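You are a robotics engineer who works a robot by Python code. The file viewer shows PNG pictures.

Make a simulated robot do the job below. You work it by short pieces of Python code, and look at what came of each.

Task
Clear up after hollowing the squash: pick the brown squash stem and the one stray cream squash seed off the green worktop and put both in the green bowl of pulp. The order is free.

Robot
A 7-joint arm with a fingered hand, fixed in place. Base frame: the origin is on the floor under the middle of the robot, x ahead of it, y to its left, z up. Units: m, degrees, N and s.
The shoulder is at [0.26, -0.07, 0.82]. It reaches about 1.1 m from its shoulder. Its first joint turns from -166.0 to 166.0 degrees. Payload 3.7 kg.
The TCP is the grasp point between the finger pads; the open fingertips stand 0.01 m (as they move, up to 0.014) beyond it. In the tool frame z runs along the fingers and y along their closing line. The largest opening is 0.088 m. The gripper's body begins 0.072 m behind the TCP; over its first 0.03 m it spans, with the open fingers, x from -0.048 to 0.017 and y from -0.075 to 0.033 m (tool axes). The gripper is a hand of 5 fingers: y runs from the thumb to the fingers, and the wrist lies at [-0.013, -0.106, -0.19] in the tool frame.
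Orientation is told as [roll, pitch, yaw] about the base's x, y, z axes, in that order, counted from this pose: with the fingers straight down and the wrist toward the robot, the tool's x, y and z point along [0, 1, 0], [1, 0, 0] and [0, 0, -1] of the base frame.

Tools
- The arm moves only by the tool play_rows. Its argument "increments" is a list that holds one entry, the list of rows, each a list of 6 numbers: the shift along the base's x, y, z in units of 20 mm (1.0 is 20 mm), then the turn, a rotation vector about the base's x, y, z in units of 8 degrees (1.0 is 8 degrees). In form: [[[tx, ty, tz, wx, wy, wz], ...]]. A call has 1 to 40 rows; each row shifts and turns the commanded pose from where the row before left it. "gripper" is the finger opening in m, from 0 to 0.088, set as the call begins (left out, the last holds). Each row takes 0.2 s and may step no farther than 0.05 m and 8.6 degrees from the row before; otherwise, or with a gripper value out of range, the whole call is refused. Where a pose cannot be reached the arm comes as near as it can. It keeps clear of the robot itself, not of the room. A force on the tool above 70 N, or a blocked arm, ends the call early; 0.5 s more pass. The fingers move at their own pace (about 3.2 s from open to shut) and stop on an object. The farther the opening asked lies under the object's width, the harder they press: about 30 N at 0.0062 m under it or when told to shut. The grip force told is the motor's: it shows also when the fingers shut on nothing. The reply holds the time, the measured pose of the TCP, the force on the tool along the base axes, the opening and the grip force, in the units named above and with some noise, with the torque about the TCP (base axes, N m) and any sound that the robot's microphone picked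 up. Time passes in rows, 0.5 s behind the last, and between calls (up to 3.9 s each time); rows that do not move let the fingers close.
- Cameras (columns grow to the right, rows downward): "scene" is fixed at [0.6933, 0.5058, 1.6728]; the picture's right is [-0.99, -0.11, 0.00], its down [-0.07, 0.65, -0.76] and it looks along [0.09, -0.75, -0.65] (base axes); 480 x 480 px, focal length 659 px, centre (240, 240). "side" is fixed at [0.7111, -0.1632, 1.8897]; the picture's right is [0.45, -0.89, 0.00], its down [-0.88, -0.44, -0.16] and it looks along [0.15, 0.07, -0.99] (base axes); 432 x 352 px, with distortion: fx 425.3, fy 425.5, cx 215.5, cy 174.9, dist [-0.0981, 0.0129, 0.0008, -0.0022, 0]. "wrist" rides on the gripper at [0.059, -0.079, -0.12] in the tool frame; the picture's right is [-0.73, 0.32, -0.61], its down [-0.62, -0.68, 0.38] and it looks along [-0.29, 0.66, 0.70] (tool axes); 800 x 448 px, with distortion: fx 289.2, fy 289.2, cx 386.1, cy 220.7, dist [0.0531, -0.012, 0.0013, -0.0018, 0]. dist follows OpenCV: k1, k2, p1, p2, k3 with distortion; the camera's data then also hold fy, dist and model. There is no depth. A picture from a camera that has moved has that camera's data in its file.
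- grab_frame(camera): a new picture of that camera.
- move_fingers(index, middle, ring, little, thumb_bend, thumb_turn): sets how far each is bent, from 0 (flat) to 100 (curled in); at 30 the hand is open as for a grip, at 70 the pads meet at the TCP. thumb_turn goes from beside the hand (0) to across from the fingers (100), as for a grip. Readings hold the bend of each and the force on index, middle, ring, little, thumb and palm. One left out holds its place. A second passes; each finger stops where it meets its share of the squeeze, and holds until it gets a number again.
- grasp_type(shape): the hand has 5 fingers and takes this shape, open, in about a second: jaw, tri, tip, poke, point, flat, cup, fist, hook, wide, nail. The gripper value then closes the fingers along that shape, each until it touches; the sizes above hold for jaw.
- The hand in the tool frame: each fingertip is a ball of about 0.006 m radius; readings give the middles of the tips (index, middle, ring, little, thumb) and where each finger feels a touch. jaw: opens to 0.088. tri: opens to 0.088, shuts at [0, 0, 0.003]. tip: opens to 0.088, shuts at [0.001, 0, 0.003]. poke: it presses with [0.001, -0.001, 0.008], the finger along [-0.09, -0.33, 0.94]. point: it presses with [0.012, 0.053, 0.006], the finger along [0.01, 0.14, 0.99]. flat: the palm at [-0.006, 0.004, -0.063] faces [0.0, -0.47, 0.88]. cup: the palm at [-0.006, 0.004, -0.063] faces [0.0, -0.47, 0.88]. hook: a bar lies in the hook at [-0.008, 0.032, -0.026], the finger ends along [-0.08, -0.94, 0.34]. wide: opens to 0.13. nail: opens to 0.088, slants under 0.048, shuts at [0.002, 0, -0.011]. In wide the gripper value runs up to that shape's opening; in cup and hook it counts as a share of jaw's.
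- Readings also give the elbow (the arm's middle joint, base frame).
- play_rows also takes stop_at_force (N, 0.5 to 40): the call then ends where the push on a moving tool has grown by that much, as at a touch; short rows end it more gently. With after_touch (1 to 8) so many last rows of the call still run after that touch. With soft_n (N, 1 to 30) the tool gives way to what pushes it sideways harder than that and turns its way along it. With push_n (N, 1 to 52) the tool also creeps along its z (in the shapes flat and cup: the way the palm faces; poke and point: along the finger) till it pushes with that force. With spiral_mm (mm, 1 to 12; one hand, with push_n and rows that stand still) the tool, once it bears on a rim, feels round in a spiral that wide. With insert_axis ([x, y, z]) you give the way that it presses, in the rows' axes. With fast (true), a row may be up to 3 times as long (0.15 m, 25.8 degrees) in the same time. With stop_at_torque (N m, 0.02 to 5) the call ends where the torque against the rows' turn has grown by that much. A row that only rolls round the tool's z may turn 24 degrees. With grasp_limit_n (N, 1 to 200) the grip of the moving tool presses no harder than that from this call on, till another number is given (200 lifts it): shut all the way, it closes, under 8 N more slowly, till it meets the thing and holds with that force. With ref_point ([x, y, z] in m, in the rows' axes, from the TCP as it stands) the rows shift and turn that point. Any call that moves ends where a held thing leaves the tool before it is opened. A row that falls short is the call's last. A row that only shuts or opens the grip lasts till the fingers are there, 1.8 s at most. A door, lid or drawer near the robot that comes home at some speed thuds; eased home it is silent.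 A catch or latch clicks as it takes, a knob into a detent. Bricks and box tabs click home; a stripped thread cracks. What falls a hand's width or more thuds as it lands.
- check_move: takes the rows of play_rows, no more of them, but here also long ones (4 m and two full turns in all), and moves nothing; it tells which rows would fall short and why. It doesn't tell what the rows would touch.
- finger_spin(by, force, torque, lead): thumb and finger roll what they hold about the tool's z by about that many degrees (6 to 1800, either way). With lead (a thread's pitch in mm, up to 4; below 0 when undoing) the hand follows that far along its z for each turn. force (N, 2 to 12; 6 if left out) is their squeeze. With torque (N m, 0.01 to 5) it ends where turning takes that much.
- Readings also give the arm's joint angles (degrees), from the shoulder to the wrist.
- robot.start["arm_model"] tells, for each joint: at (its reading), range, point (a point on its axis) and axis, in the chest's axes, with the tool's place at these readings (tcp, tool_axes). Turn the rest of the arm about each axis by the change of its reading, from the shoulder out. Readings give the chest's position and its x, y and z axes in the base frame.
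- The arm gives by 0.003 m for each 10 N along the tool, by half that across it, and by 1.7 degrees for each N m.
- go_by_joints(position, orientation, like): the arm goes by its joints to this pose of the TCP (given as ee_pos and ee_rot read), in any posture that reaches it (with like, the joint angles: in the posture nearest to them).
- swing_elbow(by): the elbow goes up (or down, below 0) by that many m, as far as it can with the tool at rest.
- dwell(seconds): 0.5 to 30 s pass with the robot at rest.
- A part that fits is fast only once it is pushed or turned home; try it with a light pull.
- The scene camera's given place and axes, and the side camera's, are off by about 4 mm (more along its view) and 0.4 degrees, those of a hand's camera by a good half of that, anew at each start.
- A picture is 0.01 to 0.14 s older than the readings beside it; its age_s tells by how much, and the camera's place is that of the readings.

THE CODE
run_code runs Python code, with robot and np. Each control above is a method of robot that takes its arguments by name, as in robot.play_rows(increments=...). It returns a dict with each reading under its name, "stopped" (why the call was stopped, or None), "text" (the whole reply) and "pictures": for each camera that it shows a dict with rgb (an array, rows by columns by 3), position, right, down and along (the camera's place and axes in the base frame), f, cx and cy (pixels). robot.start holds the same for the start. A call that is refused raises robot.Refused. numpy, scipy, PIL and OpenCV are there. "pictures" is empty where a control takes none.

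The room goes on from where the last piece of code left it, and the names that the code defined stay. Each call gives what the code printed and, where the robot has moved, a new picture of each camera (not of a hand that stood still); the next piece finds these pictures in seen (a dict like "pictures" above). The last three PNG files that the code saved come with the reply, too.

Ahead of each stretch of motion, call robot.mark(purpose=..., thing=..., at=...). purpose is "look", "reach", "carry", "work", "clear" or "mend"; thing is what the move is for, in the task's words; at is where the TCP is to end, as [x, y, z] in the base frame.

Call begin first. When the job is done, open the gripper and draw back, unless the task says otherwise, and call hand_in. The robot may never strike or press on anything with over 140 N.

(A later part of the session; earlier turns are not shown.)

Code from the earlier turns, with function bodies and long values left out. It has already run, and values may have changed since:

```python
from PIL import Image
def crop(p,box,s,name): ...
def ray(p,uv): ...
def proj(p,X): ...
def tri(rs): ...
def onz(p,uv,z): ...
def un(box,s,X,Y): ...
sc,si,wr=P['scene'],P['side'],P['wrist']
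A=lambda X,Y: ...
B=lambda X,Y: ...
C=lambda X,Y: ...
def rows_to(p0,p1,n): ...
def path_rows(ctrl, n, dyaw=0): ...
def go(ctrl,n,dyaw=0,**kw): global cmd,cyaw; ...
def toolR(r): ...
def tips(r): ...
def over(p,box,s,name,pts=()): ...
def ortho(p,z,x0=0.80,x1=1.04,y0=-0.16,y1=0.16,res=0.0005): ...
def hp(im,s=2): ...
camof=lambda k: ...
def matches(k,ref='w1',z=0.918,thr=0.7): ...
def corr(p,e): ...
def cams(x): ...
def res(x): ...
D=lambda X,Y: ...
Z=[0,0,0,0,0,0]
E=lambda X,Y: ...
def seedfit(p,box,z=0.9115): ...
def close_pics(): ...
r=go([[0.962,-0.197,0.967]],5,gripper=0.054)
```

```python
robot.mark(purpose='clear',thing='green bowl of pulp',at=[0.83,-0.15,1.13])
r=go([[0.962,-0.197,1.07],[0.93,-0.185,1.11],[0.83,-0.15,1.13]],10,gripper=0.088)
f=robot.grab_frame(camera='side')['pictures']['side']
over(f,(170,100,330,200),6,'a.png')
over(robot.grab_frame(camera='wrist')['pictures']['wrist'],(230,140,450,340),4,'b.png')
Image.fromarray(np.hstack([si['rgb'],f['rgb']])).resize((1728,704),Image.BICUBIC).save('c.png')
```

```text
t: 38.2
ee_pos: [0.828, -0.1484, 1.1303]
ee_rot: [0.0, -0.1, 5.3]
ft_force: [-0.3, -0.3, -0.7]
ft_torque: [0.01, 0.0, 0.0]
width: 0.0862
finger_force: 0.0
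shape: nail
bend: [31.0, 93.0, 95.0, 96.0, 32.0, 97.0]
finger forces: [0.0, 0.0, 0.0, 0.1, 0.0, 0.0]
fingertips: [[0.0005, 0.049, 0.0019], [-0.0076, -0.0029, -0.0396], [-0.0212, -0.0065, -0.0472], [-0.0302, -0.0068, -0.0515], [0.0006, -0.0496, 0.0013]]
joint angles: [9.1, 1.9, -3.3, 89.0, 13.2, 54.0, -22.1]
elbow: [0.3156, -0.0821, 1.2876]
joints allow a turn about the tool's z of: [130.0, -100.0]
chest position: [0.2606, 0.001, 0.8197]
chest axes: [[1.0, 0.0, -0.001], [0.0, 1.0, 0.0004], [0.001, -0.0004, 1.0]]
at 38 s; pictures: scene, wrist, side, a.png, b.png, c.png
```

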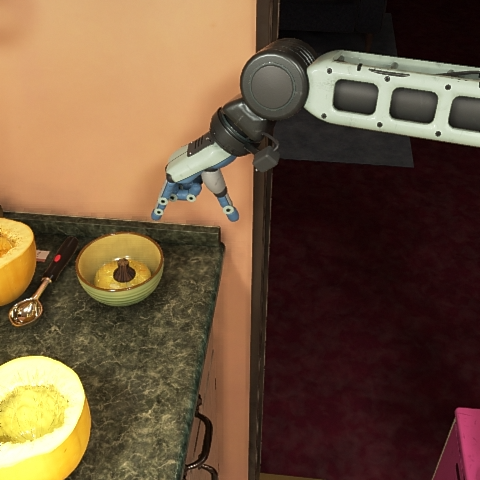

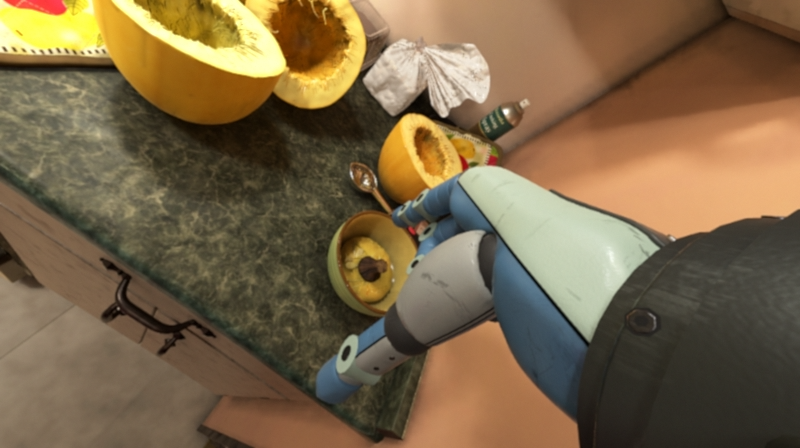

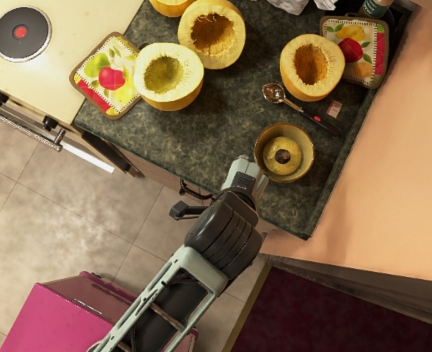

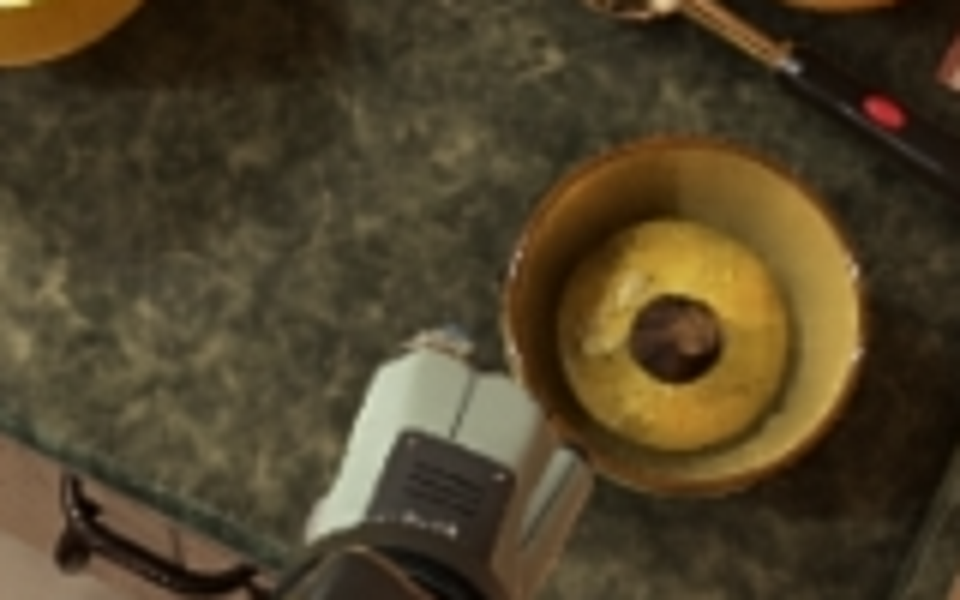

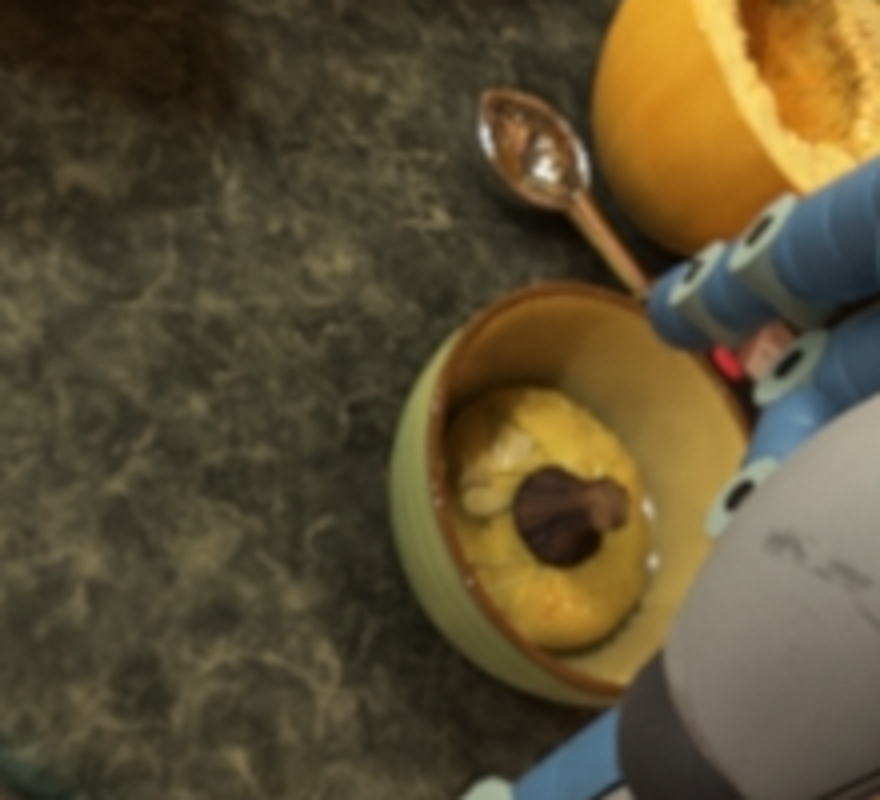

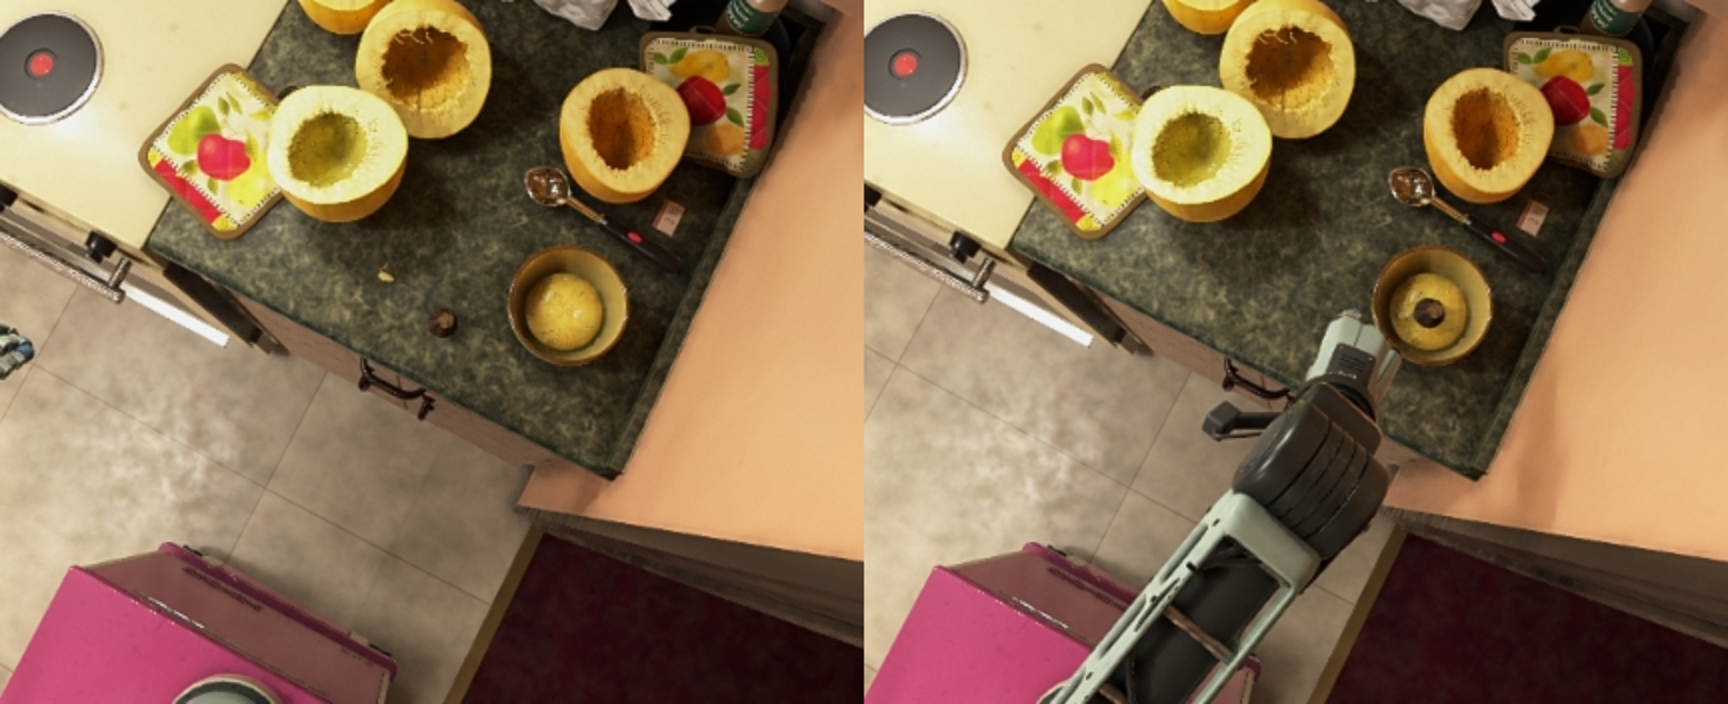

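Request:
hand_in()

```text
Handed in.
```

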